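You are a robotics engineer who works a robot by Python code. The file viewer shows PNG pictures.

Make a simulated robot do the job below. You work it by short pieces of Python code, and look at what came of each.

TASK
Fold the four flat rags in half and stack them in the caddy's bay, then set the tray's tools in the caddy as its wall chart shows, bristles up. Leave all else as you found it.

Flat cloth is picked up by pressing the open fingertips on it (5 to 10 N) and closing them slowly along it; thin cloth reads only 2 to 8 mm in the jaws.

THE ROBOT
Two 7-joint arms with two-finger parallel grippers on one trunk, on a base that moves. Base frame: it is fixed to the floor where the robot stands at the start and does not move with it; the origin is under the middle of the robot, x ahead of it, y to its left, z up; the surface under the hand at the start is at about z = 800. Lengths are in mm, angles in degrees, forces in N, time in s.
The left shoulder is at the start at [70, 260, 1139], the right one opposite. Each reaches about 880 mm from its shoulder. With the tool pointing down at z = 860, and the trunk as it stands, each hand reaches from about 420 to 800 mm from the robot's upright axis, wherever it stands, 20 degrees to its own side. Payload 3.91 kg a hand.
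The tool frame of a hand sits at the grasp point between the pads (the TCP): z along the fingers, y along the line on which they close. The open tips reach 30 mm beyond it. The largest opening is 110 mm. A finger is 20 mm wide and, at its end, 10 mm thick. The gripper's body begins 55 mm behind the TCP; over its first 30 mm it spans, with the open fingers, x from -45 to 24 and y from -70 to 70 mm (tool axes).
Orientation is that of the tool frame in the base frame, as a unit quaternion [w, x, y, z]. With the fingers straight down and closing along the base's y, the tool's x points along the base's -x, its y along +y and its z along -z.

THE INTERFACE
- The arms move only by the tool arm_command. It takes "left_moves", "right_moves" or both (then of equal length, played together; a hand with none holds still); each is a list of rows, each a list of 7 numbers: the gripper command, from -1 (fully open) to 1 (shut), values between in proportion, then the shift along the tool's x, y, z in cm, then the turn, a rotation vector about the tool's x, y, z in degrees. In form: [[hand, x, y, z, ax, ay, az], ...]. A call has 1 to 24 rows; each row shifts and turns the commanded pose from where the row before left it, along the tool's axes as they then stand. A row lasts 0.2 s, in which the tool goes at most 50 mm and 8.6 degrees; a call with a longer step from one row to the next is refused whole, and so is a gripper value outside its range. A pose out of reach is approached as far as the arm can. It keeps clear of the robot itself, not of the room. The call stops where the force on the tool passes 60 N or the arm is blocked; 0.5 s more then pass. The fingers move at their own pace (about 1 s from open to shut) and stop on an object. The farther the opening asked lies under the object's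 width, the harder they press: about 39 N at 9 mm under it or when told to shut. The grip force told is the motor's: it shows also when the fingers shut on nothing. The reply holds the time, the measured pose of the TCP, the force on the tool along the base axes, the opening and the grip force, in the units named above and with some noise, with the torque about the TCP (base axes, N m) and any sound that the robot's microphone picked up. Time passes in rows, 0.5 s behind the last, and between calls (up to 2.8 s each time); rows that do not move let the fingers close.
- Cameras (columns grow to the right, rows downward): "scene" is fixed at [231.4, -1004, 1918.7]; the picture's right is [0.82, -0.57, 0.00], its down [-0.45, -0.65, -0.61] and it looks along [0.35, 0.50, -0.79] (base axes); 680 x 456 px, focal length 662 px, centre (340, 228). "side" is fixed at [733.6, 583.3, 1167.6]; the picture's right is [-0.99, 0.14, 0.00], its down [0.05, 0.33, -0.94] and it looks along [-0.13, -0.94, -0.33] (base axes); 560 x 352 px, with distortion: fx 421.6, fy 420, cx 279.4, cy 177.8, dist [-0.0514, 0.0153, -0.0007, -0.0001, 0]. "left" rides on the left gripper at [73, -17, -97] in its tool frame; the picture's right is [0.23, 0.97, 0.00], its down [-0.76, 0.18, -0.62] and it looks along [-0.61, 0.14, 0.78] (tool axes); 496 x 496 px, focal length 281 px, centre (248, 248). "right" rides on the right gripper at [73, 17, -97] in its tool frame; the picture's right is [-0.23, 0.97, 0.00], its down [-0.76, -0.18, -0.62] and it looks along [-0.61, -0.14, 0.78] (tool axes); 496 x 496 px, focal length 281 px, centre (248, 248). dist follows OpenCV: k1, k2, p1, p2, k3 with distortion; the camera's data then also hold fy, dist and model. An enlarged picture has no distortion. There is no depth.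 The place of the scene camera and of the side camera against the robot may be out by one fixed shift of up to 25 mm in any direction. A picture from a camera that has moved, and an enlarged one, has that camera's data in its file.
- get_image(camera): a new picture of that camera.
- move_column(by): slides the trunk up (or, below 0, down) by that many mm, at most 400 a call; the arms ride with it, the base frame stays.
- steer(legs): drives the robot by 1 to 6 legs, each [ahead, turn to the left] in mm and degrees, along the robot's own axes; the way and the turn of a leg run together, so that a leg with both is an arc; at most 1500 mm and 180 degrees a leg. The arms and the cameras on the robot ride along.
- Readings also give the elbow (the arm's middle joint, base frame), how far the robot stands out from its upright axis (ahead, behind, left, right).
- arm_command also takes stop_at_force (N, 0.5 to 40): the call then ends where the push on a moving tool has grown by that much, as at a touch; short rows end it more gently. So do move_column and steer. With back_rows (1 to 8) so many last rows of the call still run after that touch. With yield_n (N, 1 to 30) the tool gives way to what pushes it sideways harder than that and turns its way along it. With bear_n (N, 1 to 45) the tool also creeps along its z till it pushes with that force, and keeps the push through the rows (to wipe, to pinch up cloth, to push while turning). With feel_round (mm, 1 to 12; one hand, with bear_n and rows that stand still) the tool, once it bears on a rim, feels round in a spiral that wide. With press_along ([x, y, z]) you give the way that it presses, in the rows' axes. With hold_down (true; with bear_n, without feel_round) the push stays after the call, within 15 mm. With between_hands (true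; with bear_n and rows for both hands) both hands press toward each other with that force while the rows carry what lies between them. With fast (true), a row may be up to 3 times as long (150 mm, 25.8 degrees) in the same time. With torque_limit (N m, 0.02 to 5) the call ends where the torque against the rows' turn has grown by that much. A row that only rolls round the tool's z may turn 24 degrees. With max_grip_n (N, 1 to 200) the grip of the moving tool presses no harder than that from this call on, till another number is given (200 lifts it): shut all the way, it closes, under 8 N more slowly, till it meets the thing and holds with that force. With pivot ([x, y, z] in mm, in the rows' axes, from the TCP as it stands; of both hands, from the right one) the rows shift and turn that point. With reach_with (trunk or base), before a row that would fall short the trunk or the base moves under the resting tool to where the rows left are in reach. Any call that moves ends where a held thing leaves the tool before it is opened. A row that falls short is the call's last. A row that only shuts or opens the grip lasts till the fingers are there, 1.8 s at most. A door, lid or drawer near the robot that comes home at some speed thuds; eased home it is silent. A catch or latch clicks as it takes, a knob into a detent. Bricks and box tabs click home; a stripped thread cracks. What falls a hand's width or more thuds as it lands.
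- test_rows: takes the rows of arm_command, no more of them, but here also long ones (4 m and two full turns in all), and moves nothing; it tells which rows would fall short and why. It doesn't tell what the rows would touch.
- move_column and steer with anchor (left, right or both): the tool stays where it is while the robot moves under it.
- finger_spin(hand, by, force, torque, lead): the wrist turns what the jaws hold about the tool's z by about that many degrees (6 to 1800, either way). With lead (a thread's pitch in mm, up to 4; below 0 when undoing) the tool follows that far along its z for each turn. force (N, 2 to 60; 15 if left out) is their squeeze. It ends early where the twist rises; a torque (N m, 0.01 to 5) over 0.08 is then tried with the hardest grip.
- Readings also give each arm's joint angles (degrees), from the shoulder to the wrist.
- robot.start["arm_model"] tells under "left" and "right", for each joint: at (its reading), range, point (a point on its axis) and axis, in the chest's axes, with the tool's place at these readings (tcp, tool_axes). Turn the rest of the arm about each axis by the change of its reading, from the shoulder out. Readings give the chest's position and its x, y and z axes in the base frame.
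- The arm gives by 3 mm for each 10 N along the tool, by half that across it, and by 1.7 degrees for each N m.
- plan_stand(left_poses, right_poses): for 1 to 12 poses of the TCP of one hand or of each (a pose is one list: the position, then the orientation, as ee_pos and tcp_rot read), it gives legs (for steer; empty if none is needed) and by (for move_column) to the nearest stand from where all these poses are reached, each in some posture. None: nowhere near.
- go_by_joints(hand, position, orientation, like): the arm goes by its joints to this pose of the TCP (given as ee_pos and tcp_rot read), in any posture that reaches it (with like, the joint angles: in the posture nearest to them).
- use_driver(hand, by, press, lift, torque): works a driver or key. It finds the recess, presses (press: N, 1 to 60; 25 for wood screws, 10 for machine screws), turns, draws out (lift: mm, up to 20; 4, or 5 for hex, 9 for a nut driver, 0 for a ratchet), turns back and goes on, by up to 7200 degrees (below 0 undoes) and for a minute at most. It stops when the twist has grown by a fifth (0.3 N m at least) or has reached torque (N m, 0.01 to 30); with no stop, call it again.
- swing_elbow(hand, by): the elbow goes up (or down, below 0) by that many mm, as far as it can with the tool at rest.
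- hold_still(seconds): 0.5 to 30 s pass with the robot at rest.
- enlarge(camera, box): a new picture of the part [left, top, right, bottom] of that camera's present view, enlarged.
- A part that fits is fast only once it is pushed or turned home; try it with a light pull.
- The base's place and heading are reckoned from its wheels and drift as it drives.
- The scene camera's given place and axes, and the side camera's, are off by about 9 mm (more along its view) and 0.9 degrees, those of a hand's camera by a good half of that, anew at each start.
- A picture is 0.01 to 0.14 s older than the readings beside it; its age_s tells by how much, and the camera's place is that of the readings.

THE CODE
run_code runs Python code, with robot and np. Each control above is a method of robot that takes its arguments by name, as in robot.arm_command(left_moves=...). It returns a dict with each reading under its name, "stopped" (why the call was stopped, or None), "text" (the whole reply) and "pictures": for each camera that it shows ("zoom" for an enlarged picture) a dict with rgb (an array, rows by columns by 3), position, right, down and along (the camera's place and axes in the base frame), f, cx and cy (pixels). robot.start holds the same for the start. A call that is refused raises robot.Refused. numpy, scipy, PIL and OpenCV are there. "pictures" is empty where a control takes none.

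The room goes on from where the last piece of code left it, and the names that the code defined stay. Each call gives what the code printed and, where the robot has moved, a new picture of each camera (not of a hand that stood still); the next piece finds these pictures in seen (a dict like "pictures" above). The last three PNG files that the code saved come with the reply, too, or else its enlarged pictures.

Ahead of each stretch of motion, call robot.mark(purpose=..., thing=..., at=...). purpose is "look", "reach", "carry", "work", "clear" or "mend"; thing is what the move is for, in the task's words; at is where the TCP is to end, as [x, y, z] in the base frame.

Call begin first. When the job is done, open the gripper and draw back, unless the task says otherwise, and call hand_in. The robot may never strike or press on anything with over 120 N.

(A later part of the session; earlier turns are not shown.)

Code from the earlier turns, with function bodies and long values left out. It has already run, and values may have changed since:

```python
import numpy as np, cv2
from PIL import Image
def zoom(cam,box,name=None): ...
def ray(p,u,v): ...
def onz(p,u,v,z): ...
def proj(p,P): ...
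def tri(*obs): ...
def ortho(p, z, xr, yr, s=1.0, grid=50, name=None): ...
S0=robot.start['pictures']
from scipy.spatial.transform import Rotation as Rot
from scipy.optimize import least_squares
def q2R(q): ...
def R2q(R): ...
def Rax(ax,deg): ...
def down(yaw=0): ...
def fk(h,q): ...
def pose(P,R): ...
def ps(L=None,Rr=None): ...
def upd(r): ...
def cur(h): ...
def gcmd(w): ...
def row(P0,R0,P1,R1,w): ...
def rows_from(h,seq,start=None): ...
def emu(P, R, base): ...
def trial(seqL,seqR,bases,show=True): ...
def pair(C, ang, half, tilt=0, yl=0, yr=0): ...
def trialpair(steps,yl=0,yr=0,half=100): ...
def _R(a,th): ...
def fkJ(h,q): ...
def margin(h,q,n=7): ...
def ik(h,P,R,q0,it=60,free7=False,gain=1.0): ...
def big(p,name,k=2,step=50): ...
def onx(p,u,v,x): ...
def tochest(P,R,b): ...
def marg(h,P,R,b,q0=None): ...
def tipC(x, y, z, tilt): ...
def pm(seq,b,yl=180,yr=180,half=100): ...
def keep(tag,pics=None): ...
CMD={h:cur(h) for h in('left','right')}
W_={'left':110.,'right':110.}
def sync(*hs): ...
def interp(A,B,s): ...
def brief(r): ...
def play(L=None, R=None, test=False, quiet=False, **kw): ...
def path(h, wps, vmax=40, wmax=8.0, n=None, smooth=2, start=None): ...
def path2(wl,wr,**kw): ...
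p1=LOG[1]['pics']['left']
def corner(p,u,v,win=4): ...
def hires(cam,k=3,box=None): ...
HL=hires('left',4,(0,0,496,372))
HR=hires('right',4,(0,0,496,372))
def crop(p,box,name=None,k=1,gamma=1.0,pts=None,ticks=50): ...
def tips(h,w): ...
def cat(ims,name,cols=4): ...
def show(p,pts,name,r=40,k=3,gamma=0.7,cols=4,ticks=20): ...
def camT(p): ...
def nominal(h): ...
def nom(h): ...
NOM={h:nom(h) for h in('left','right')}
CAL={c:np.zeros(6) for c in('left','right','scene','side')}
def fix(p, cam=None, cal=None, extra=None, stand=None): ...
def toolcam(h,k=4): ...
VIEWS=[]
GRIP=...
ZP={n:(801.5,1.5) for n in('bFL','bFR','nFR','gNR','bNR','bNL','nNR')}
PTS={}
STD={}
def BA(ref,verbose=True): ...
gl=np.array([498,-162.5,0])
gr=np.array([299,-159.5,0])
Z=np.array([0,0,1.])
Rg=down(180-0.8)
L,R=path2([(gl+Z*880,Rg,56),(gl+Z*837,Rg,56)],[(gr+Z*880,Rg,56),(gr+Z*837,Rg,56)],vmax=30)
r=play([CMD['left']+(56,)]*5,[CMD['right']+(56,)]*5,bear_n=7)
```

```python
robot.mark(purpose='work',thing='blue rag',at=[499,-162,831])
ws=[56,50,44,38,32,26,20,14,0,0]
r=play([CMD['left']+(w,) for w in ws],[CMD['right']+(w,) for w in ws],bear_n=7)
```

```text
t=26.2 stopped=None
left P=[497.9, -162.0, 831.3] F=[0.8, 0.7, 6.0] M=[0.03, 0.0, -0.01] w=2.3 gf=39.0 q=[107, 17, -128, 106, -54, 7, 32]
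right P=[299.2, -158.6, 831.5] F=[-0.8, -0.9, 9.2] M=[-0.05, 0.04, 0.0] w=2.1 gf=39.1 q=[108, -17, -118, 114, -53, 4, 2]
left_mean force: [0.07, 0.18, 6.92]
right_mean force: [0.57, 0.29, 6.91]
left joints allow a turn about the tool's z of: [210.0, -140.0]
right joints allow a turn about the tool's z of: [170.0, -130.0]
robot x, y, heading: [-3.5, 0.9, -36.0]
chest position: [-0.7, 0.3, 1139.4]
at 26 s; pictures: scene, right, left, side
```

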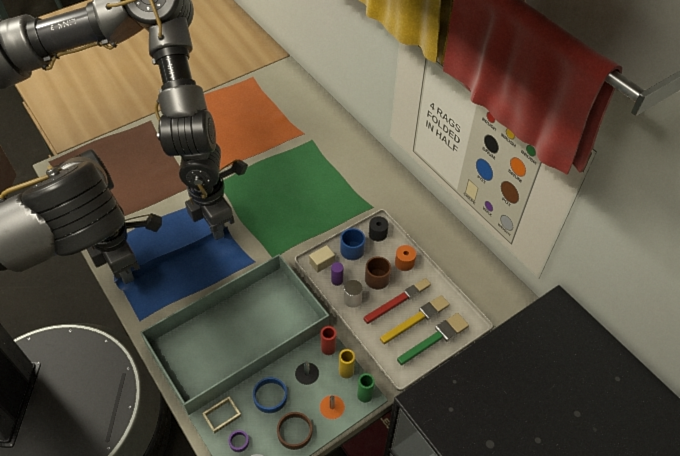

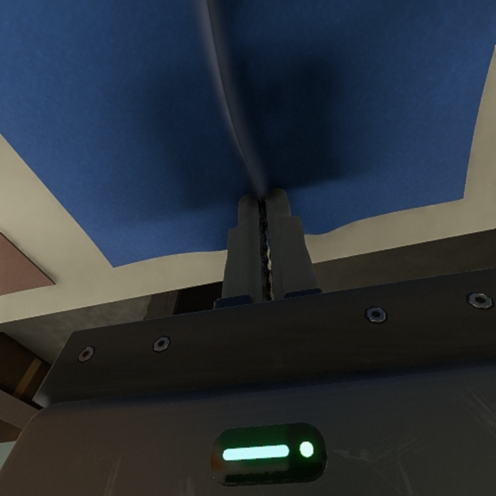

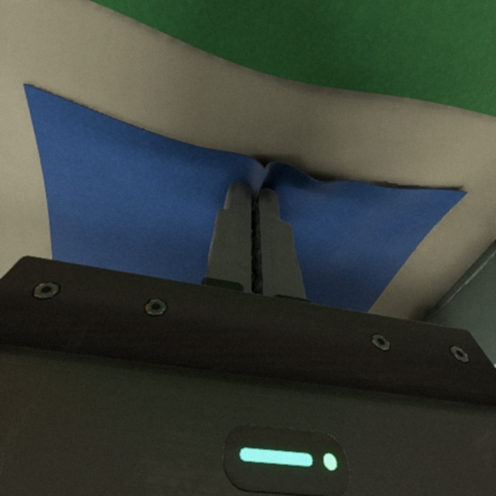

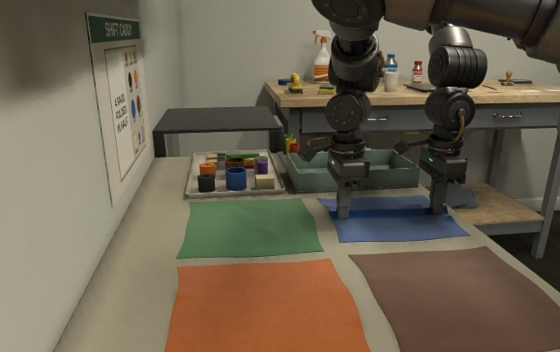

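```python
keep('pinched')
z1=zoom('side',[310,170,480,260]); z2=zoom('left',[150,110,370,260])
robot.mark(purpose='work',thing='blue rag',at=[498,-162,1005])
L,R=path2([(gl+Z*1005,Rg,0)],[(gr+Z*1005,Rg,0)],vmax=22)
r=play(L,R)
z3=zoom('side',[300,100,500,240],'b.png'); z4=zoom('scene',[70,130,280,330],'c.png')
cat([z1['rgb'],z2['rgb']],'a.png',2)
```

```text
t=28.4 stopped=None
left P=[499.7, -162.2, 1001.9] F=[-1.0, 0.0, -0.2] M=[0.0, 0.03, -0.01] w=2.3 gf=39.2 q=[126, 20, -121, 108, -63, 27, 31]
right P=[298.6, -160.3, 1003.2] F=[1.1, -0.2, -0.1] M=[0.01, -0.01, 0.01] w=2.1 gf=38.6 q=[128, -8, -101, 117, -57, 26, 4]
left joints allow a turn about the tool's z of: [210.0, -140.0]
right joints allow a turn about the tool's z of: [170.0, -180.0]
robot x, y, heading: [-3.6, 0.9, -36.0]
chest position: [-0.0, 0.0, 1138.5]
at 29 s; pictures: scene, right, left, side, b.png, c.png, a.png
```

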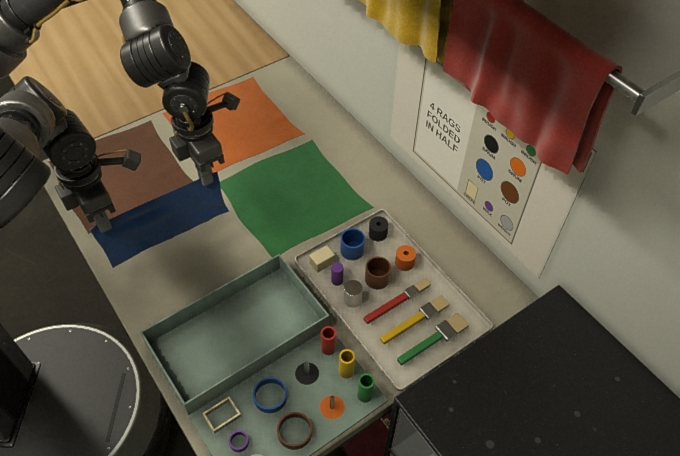

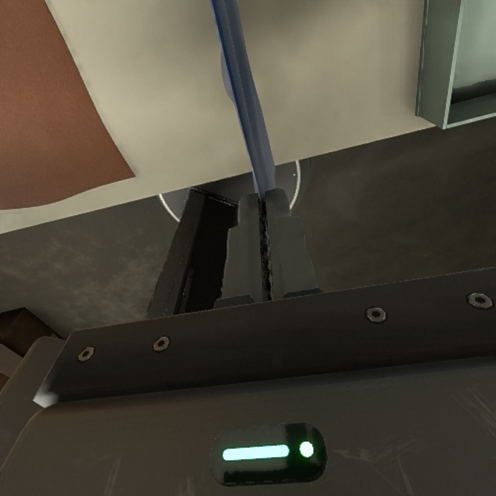

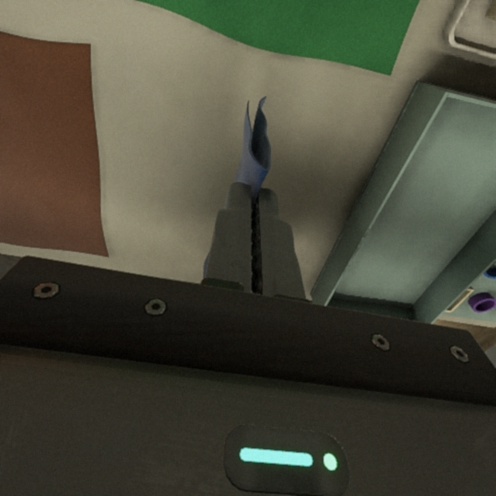

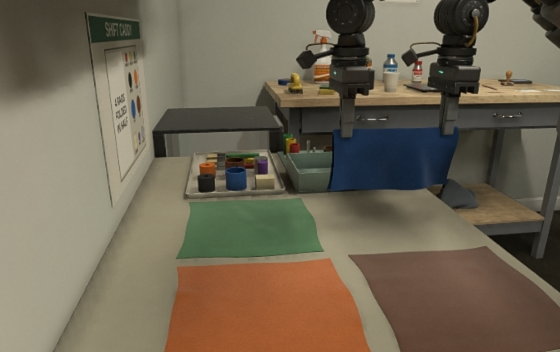

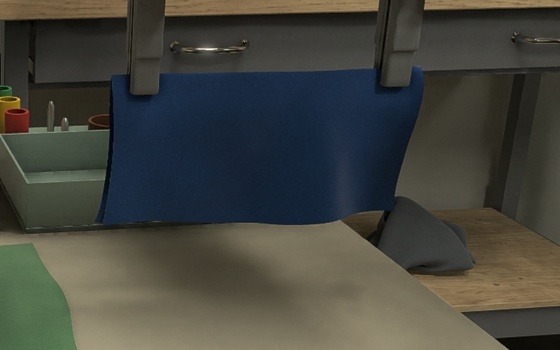

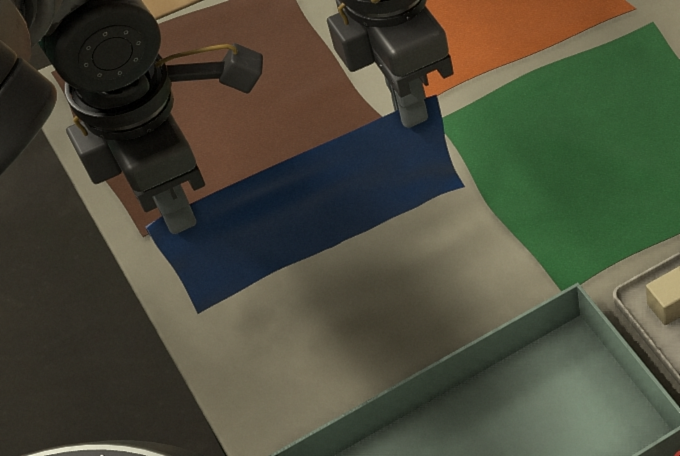

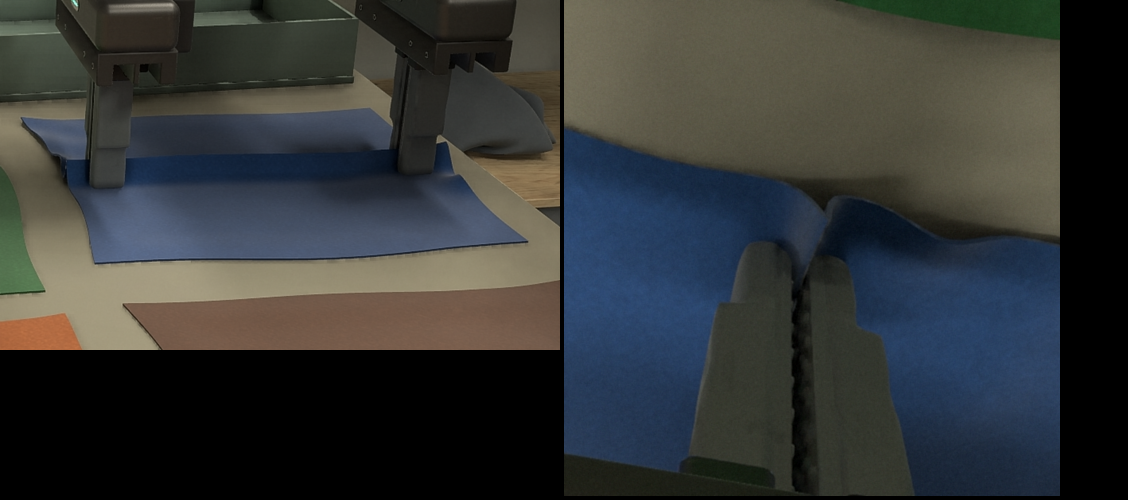

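```python
keep('lifted')
pl=fix(seen['left'],'left'); pr=fix(seen['right'],'right')
a=ortho(pl,853,(230,620),(-520,-250),2,grid=25); b_=ortho(pr,853,(230,620),(-520,-250),2,grid=25)
c=ortho(fix(p1,'left'),853,(230,620),(-520,-250),2,grid=25); d=ortho(fix(p1,'left'),804,(230,620),(-520,-250),2,grid=25)
cat([a,b_],'a.png',2); cat([c,d],'b.png',2)
```

```text
at 29 s; pictures: a.png, b.png
```

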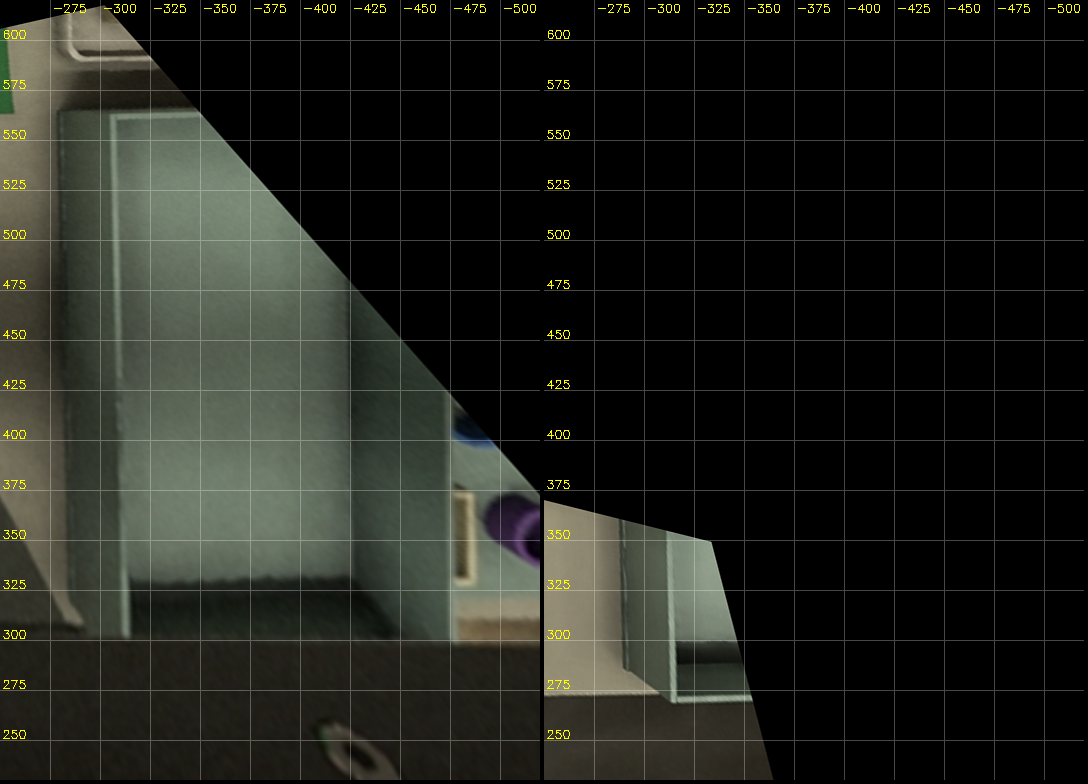

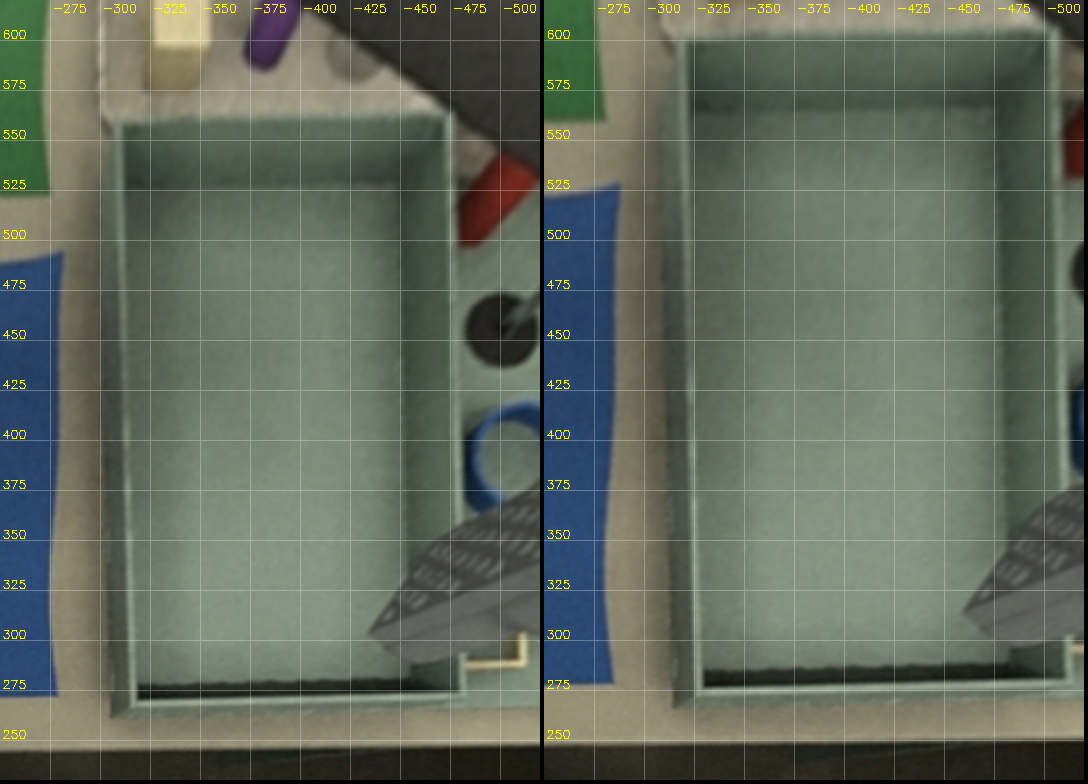

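```python
sync()
BAY=dict(c=np.array([419,-396.3,804.]),ang=1.5)
HALF=np.linalg.norm(cur('left')[0]-cur('right')[0])/2-0.3; print(HALF)
def baypose(w,h,tilt,op,u=0):
    a=np.radians(BAY['ang']); eu=np.array([np.cos(a),np.sin(a),0]); ew=np.array([-np.sin(a),np.cos(a),0]); t=np.radians(tilt)
    C=BAY['c']+eu*u+ew*(w+30*np.sin(t))+Z*(h+30*np.cos(t))
    l,r=pair(C,BAY['ang'],HALF,-tilt,180,180); return l+(op,),r+(op,)
def pp(lst,**kw): return path2([x[0] for x in lst],[x[1] for x in lst],**kw)
full=[baypose(-50,168,18,0),baypose(-70,150,20,0),baypose(-71,116,20,0),baypose(-60,104,20,0),baypose(-35,85,20,0),baypose(0,52,21,0),baypose(35,12,22,0),baypose(42,40,22,16),baypose(42,110,10,56)]
L,R=pp(full,vmax=30); play(L,R,test=True)
```

```text
100.25658854595255
TEST 21 every row is in reach
at 29 s; pictures: scene, side
```

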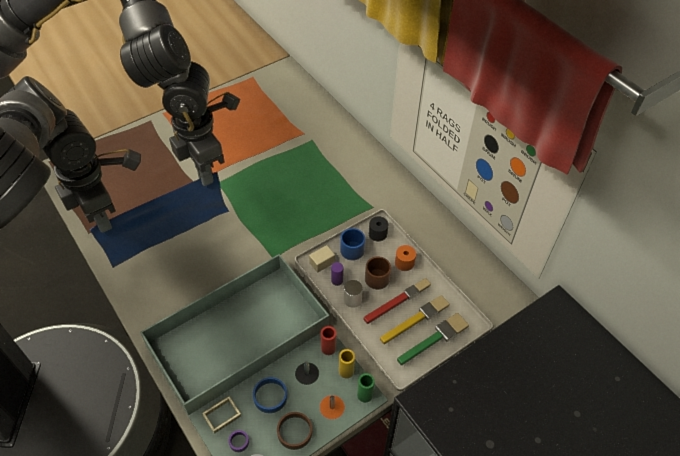

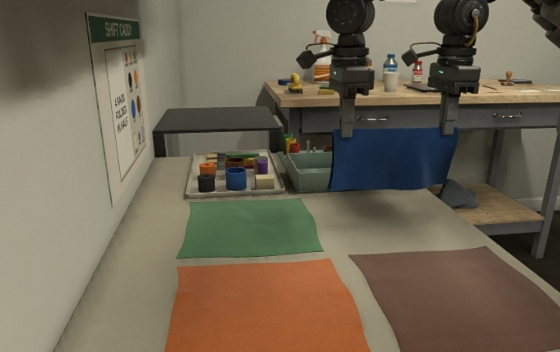

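```python
wp=[baypose(30,168,14,0),baypose(-52,142,20,0),baypose(-69,118,20,0)]
robot.mark(purpose='carry',thing='blue rag',at=[float(v) for v in wp[-1][0][0]])
L,R=pp(wp,vmax=26); r=play(L,R)
```

```text
t=32.7 stopped=None
left P=[518.8, -452.8, 948.8] F=[0.2, -0.1, 0.6] M=[0.08, 0.04, -0.02] w=2.3 gf=39.4 q=[106, -12, -125, 47, -48, 33, 22]
right P=[320.4, -458.1, 949.1] F=[1.1, 0.7, 0.5] M=[0.01, 0.13, -0.06] w=2.1 gf=38.7 q=[122, 9, -128, 109, -68, 10, -36]
left joints allow a turn about the tool's z of: [210.0, -190.0]
right joints allow a turn about the tool's z of: [210.0, -140.0]
robot x, y, heading: [-3.5, 0.9, -36.0]
chest position: [0.1, -0.3, 1137.8]
at 33 s; pictures: scene, right, left, side
```

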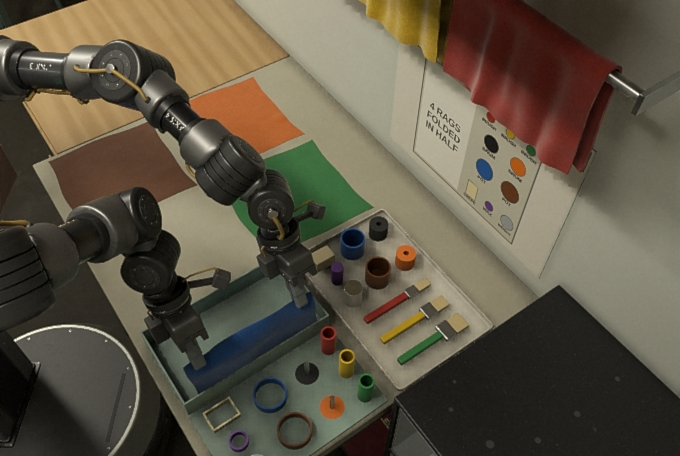

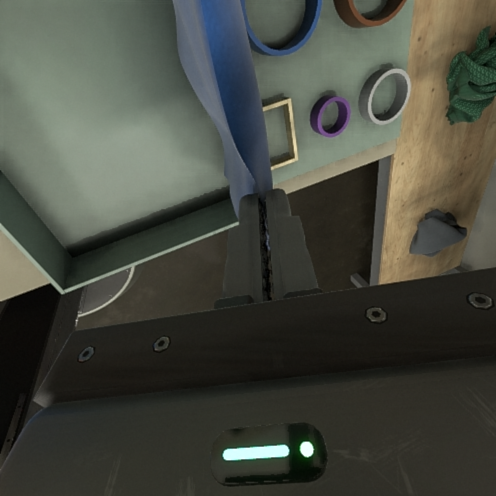

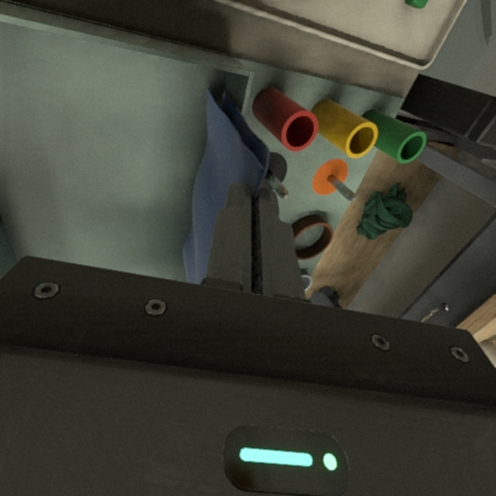

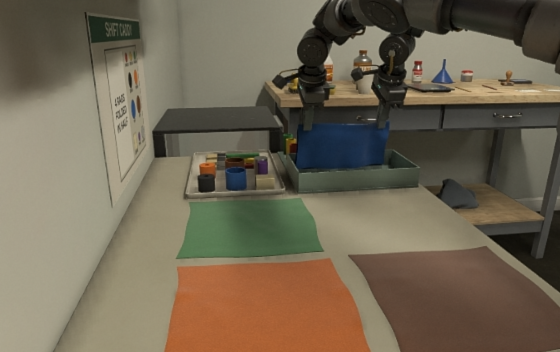

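```python
keep('hang1'); HL2=hires('left',4,(0,0,496,372)); HR2=hires('right',4,(0,0,496,372))
wp=[baypose(-58,104,20,0),baypose(-35,85,20,0),baypose(0,52,21,0),baypose(35,13,22,0)]
robot.mark(purpose='carry',thing='blue rag',at=[float(v) for v in wp[-1][0][0]])
L,R=pp(wp,vmax=14); r=play(L,R)
zoom('scene',[130,245,340,425],'a.png');
```

```text
t=37.2 stopped=None
left P=[516.7, -346.7, 844.7] F=[0.0, 1.6, 3.3] M=[0.13, 0.06, -0.03] w=2.3 gf=39.3 q=[100, 7, -122, 81, -41, 6, 26]
right P=[316.5, -352.5, 843.8] F=[0.8, 0.2, 0.1] M=[0.01, 0.02, -0.02] w=2.1 gf=38.8 q=[109, -6, -127, 111, -69, 0, -16]
left joints allow a turn about the tool's z of: [210.0, -170.0]
right joints allow a turn about the tool's z of: [190.0, -160.0]
robot x, y, heading: [-3.6, 0.9, -36.0]
chest position: [-0.0, 0.3, 1139.0]
at 37 s; pictures: scene, right, left, side, a.png
```

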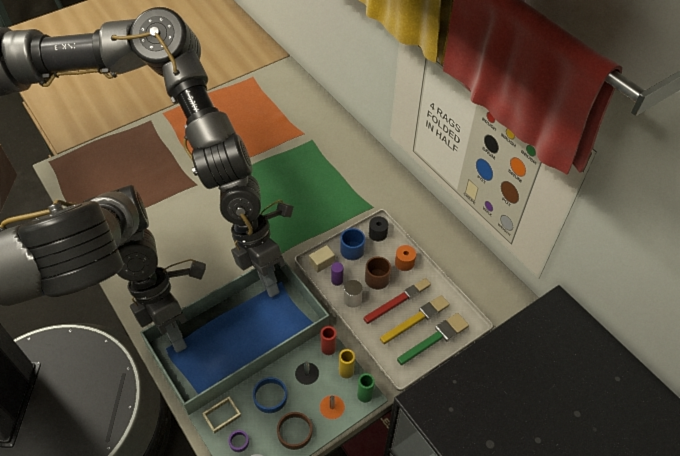

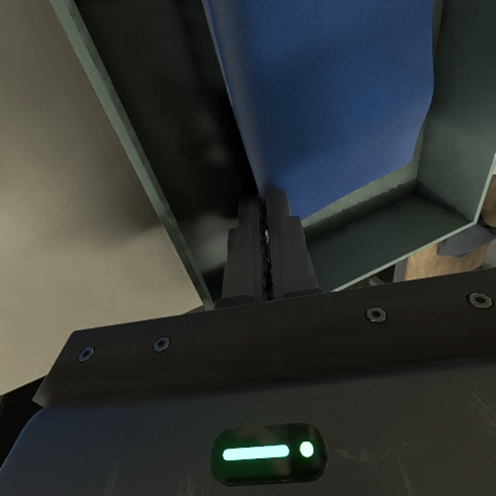

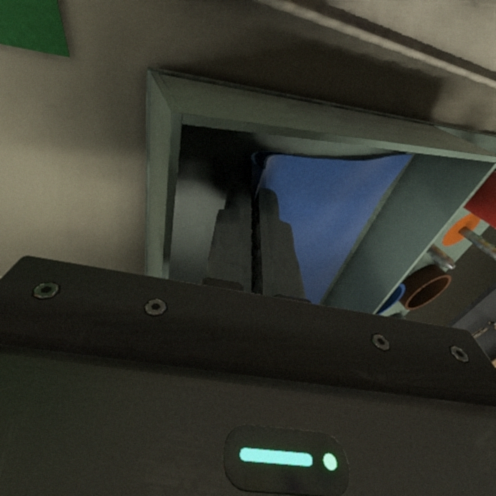

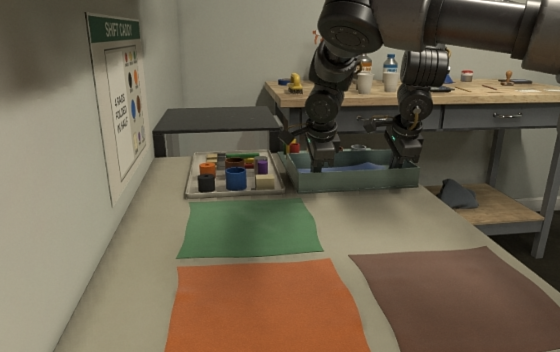

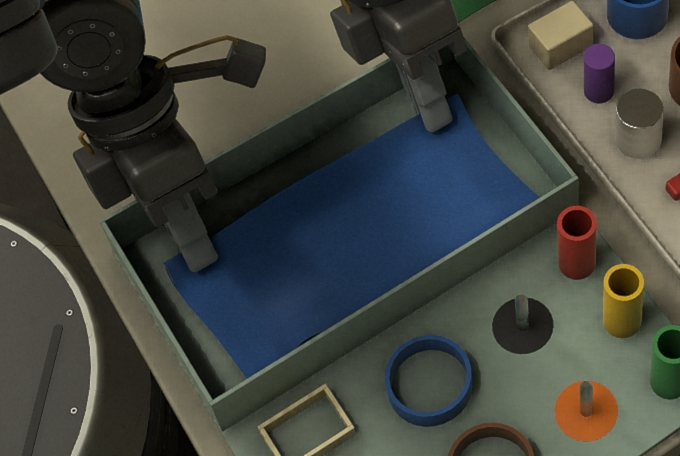

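```python
keep('laid1')
pl=fix(hires('left',2),'left'); pr=fix(hires('right',2),'right')
a=ortho(pl,806,(250,600),(-520,-280),2,grid=25); b_=ortho(pr,806,(250,600),(-520,-280),2,grid=25)
cat([(255*(a/255.)**.6).astype(np.uint8),(255*(b_/255.)**.6).astype(np.uint8)],'a.png',2)
crop(pl,(300,200,900,640),'b.png',1.5,0.55);
```

```text
at 37 s; pictures: a.png, b.png
```

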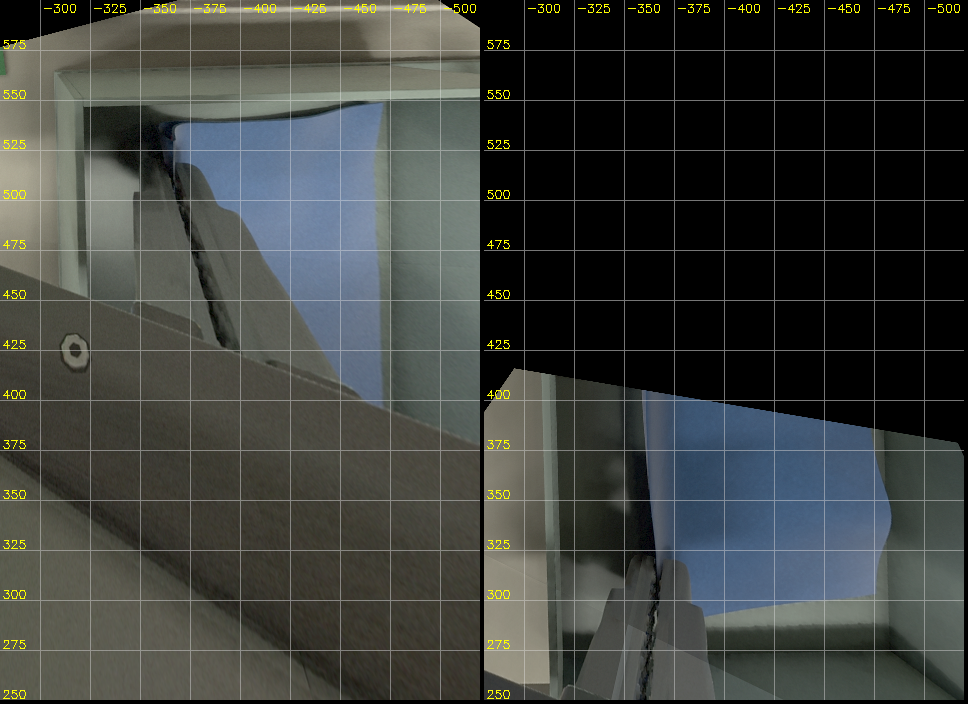

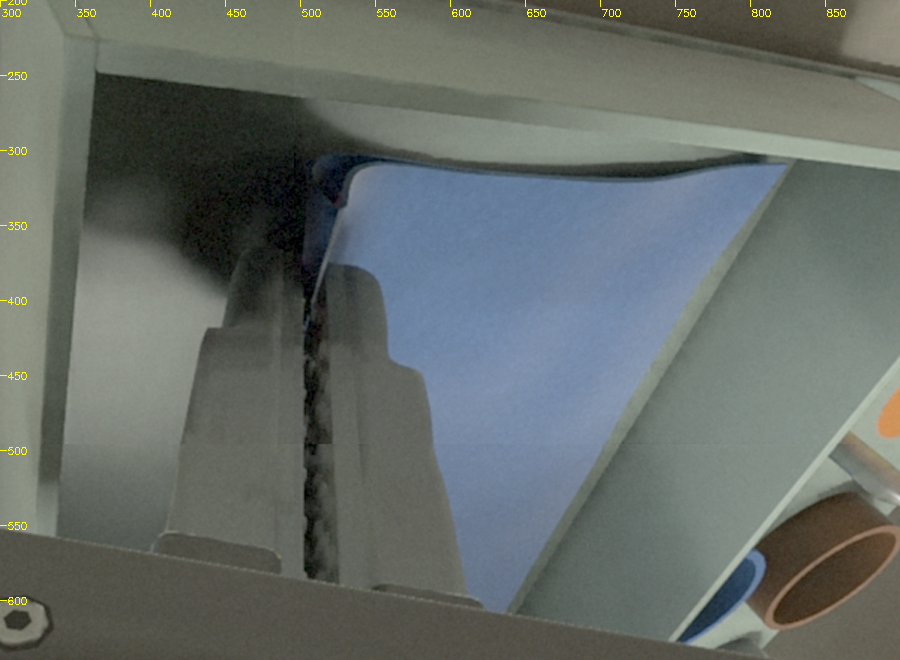

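```python
robot.mark(purpose='clear',thing='blue rag',at=[float(v) for v in baypose(55,120,12,56)[0][0]])
s=[baypose(40,15,22,0),baypose(40,15,22,15),baypose(43,22,22,15),baypose(48,35,22,15),baypose(54,55,21,18),baypose(58,80,18,28),baypose(60,105,14,40),baypose(60,120,12,48)]
r=play([x[0] for x in s],[x[1] for x in s])
zoom('scene',[130,245,340,425],'a.png');
```

```text
t=39.7 stopped=None
left P=[517.3, -327.7, 952.6] F=[0.2, 0.0, 0.3] M=[0.0, 0.03, -0.01] w=47.5 gf=0.0 q=[114, 4, -121, 80, -53, 23, 28]
right P=[317.1, -333.2, 952.3] F=[-0.3, 0.2, 0.1] M=[-0.01, -0.05, 0.02] w=48.3 gf=0.1 q=[121, 3, -116, 115, -67, 15, -20]
left joints allow a turn about the tool's z of: [210.0, -160.0]
right joints allow a turn about the tool's z of: [190.0, -150.0]
robot x, y, heading: [-3.6, 0.9, -36.0]
chest position: [0.5, 0.0, 1139.3]
at 40 s; pictures: scene, right, left, side, a.png
```

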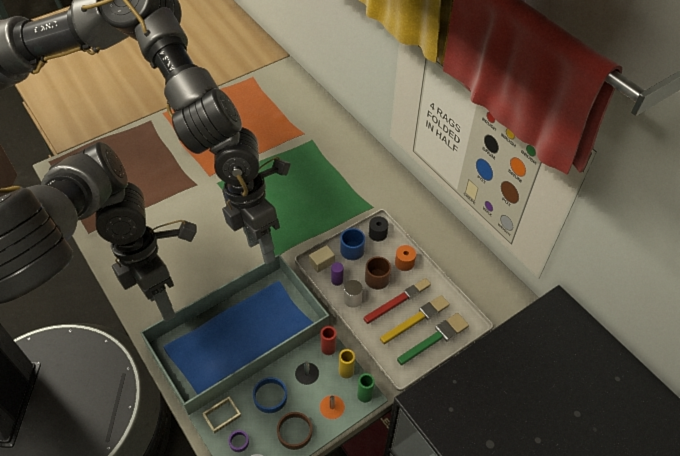

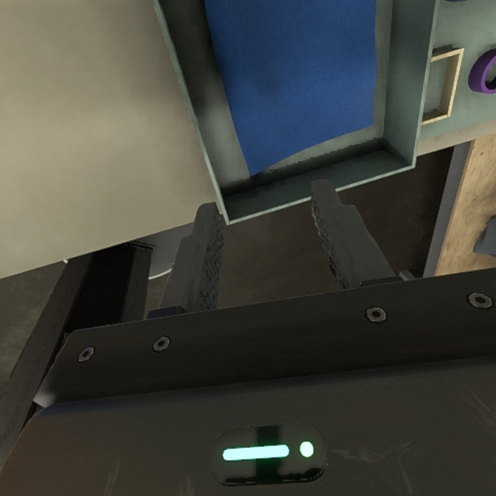

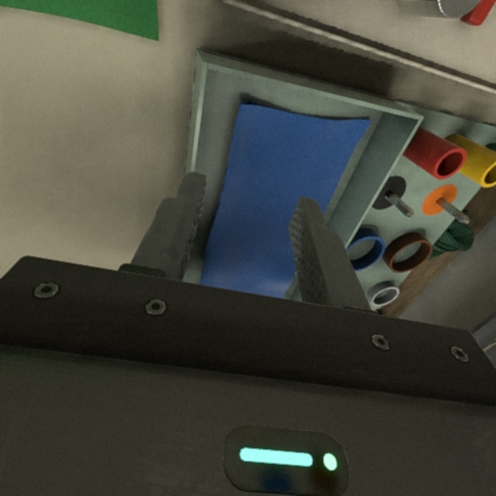

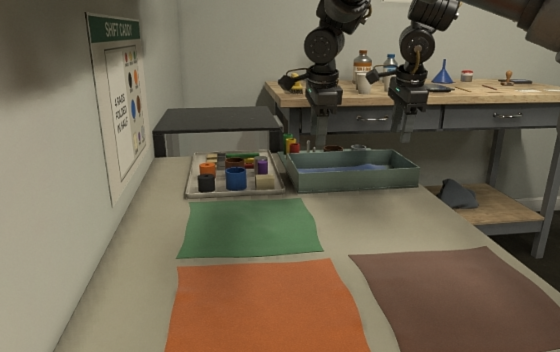

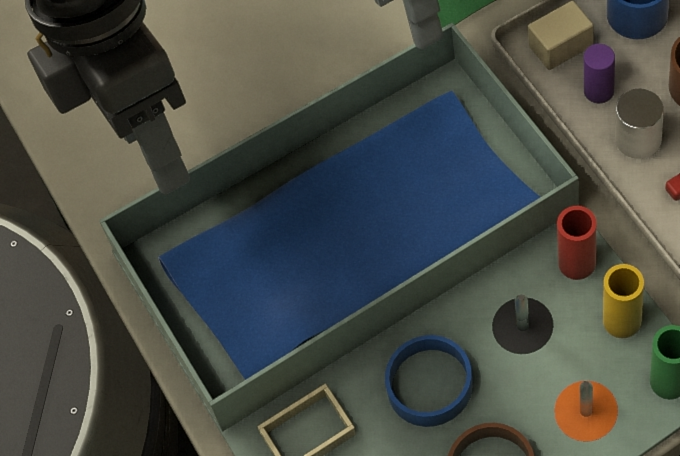

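```python
keep('done1'); HL3=hires('left',4,(0,0,496,372)); HR3=hires('right',4,(0,0,496,372))
a=ortho(fix(HL3),808,(250,600),(-520,-280),2,grid=25); b_=ortho(fix(HR3),808,(250,600),(-520,-280),2,grid=25)
cat([(255*(a/255.)**.6).astype(np.uint8),(255*(b_/255.)**.6).astype(np.uint8)],'a.png',2)
crop(HL3,(750,150,1984,1250),'b.png',0.8,0.6,ticks=100)
crop(HR3,(600,0,1984,950),'c.png',0.8,0.6,ticks=100);
```

```text
at 40 s; pictures: a.png, b.png, c.png
```

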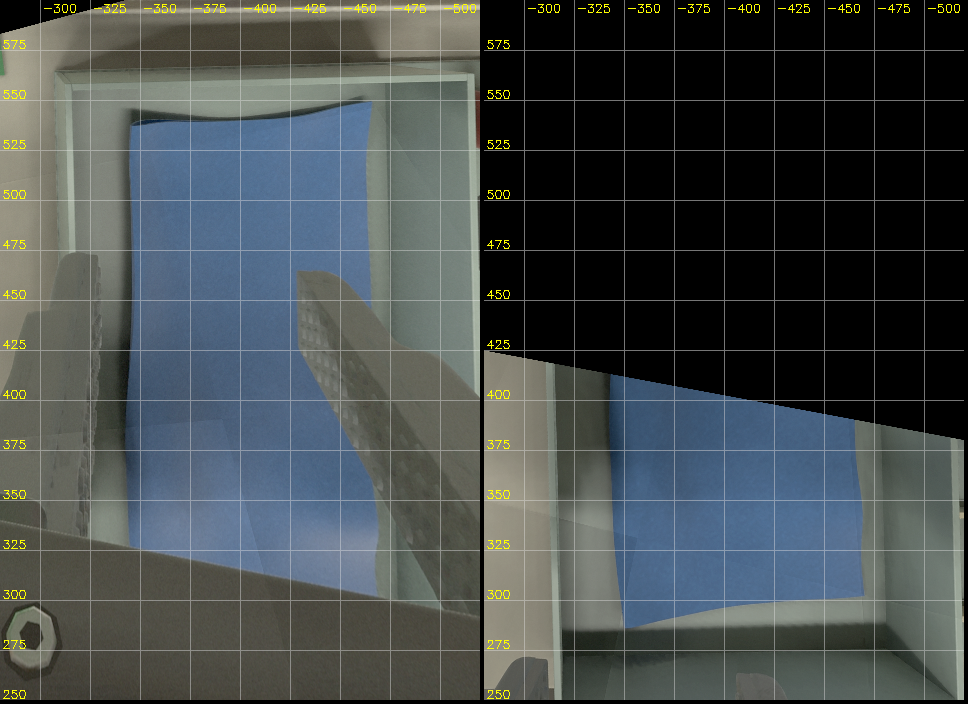

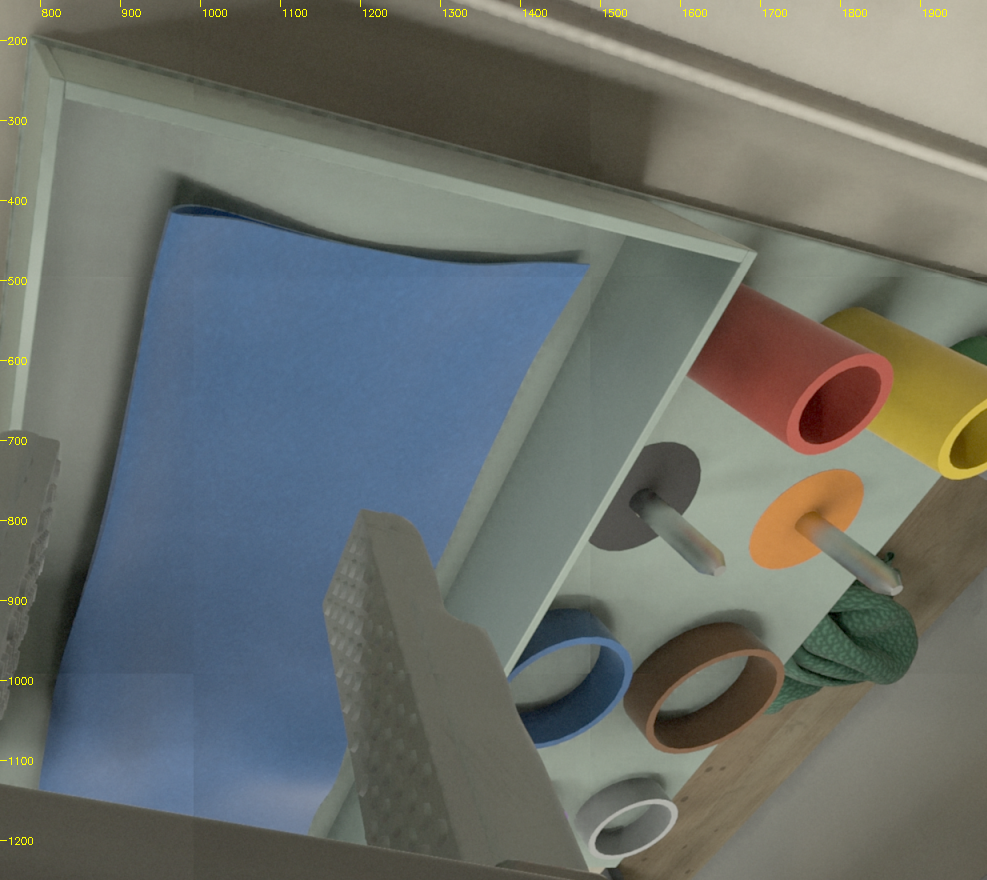

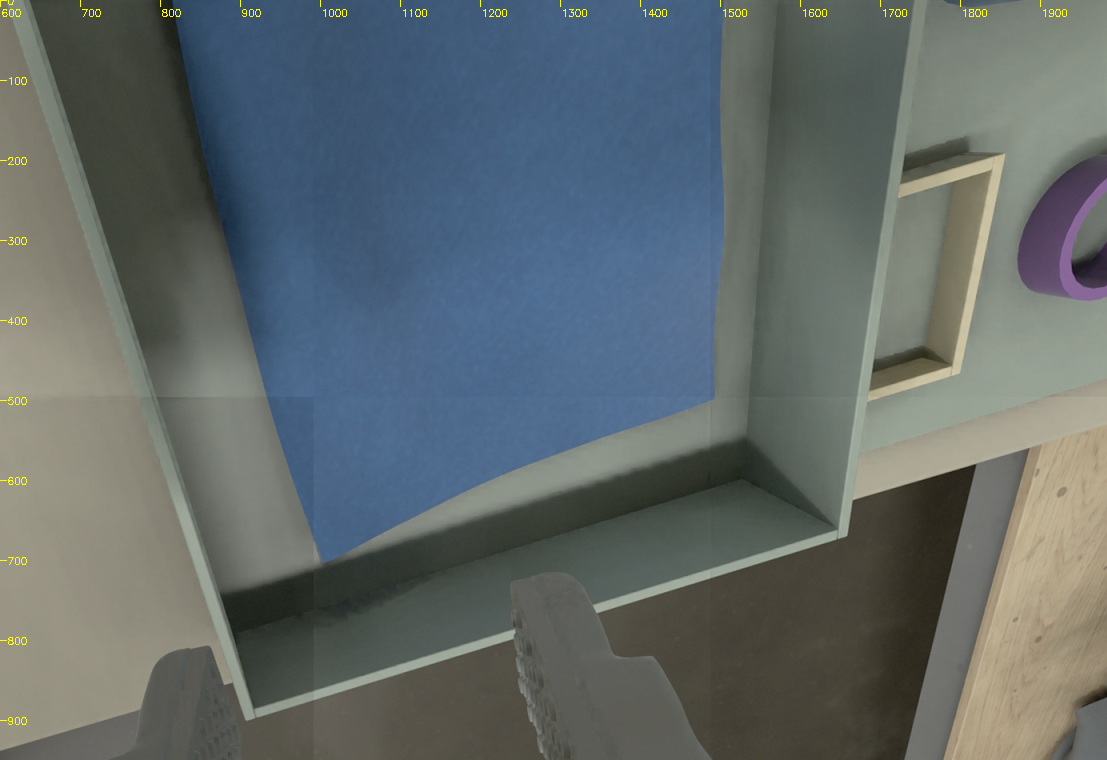

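```python
z=zoom('side',[310,145,410,190]); crop(z,(0,0,560,352),'a.png',2,0.7,ticks=0)
z=zoom('scene',[160,320,275,400]); crop(z,(0,0,680,456),'b.png',1.5,0.6,ticks=0);
```

```text
at 40 s; pictures: a.png, b.png
```

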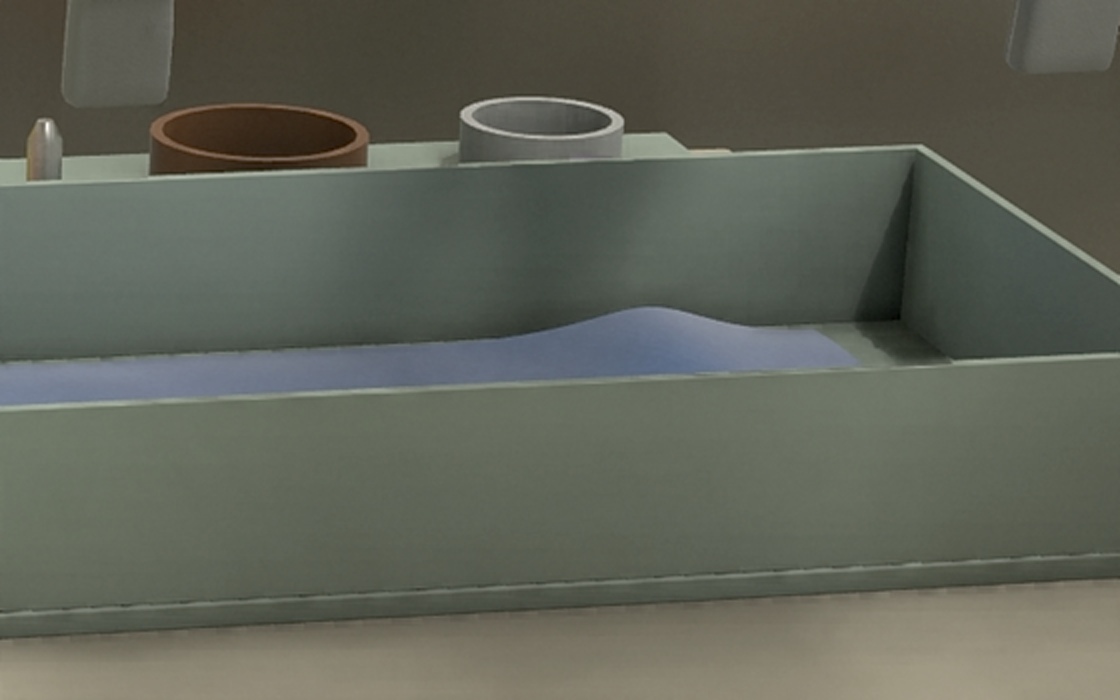

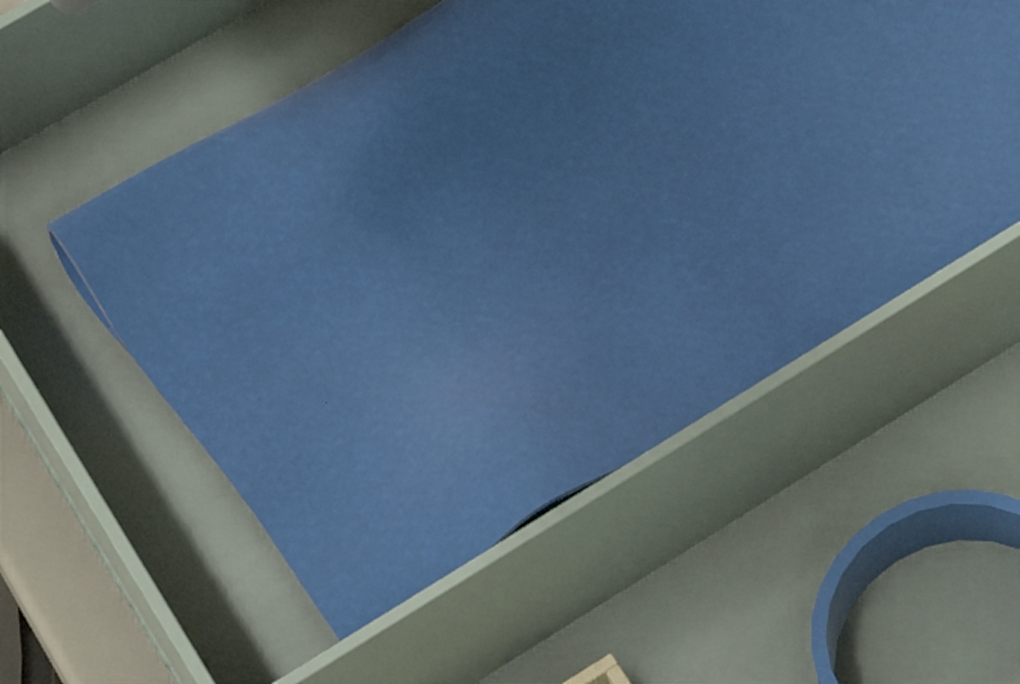

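```python
sync()
def pairstate():
    (Pl,Rl),(Pr,Rr)=CMD['left'],CMD['right']; d=Pl-Pr; ang=np.degrees(np.arctan2(d[1],d[0])); z=Rl[:,2]+Rr[:,2]
    ew=np.array([-np.sin(np.radians(ang)),np.cos(np.radians(ang)),0]); return np.r_[(Pl+Pr)/2,ang,np.degrees(np.arctan2(-z@ew,-z[2])),np.linalg.norm(d)/2,W_['left']]
def pairpath(wps,vmax=35,wmax=7):
    # wps: [x,y,z,ang,tilt,half,opening] of the pair's middle
    S=np.array([pairstate()]+[list(w) for w in wps],float); D=np.diff(S,axis=0)
    seg=np.maximum((np.linalg.norm(D[:,:3],axis=1)+np.abs(np.radians(D[:,3]))*100)/vmax,np.hypot(D[:,3],D[:,4])/wmax)+1e-3
    T=np.r_[0,np.cumsum(seg)]; n=int(np.ceil(T[-1]+1.3)); v=np.ones(n); v[0]=0.5; v[-1]=0.3; v[-2]=min(v[-2],0.8); ts=np.r_[0,np.cumsum(v)/v.sum()*T[-1]]
    Q=np.stack([np.interp(ts,T,S[:,i]) for i in range(7)],1); Q[1:-1,:6]=(Q[:-2,:6]+4*Q[1:-1,:6]+Q[2:,:6])/6
    L=[];R=[]
    for q in Q[1:]:
        l,r=pair(q[:3],q[3],q[5],-q[4],180,180); L.append(l+(q[6],)); R.append(r+(q[6],))
    return L,R
def bayw(w,h,tilt,op,u=0):
    l,r=baypose(w,h,tilt,op,u); return list((l[0]+r[0])/2)+[BAY['ang'],tilt,HALF,op]
robot.mark(purpose='reach',thing='brown rag',at=[399,213,960])
r=upd(robot.steer(legs=[[0,46]])); brief(r); sync()
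print(pairstate())
L,R=pairpath([[399,113,960,90,0,100,56]])
L2,R2=pairpath([[399,113,960,90,0,100,56],[399,113,830,90,0,100,56],[399,113,1005,90,0,100,56]]); play(L2,R2,test=True)
```

```text
t=42.4 stopped=None
left P=[594.2, 143.1, 952.3] F=[0.0, -0.1, 0.1] M=[0.0, 0.01, 0.0] w=47.5 gf=0.1 q=[114, 4, -121, 80, -53, 23, 28]
right P=[459.6, -4.3, 951.6] F=[0.0, 0.7, 0.1] M=[-0.08, 0.0, 0.0] w=48.3 gf=0.1 q=[121, 3, -116, 115, -67, 15, -20]
robot x, y, heading: [-1.1, 0.0, 9.7]
chest position: [0.2, -0.6, 1139.3]
[526.9         69.4        951.95        47.59887569  11.91202241
  99.805323    48.        ]
TEST 17 every row is in reach
at 42 s; pictures: scene, right, left, side
```

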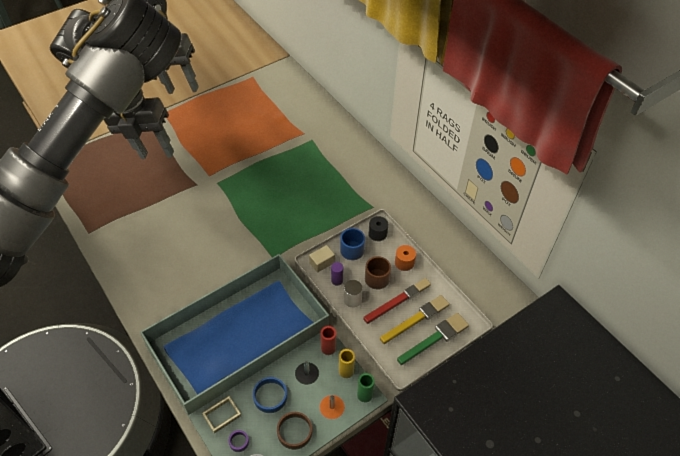

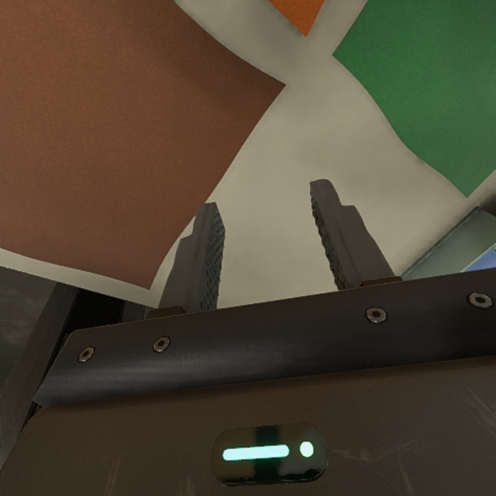

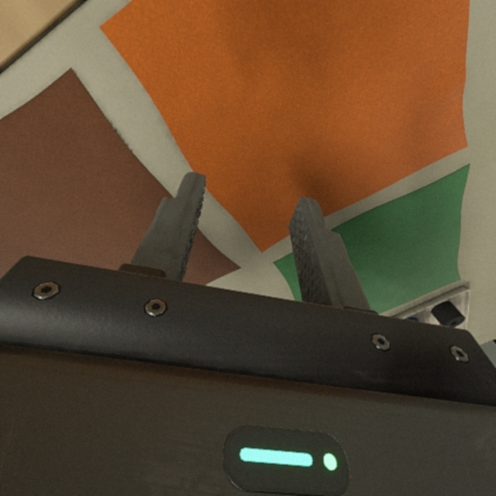

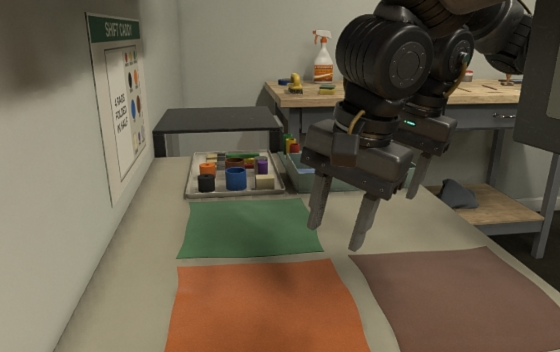

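```python
keep('turn2'); HL4=hires('left',3,(0,0,496,330)); HR4=hires('right',3,(0,0,496,330))
a=ortho(fix(HL4),801.5,(240,840),(-300,280),1.6,grid=50,name='a.png'); b_=ortho(fix(HR4),801.5,(240,840),(-300,280),1.6,grid=50,name='b.png')
for nm,p,pts in(('L',HL4,[(71,69),(241,268),(100,26),(260,252),(467,148)]),('R',HR4,[(286,84),(150,289),(307,37),(332,52),(467,197)])):
    print(nm,[np.round(onz(fix(p),u*3,v*3,801.5)[:2],1) for u,v in pts])
c0=ortho(fix(S0['left'],'left'),801.5,(240,840),(-300,280),1.6,grid=50,name='c.png')
```

```text
L [array([531., 225.]), array([526. , -20.7]), array([565.1, 232.2]), array([558. , -12.1]), array([807.8, -23.6])]
R [array([527.9, -22.1]), array([277.6, -15. ]), array([561.1, -16.4]), array([565.8, -40. ]), array([ 560.4, -288.3])]
at 42 s; pictures: a.png, b.png, c.png
```

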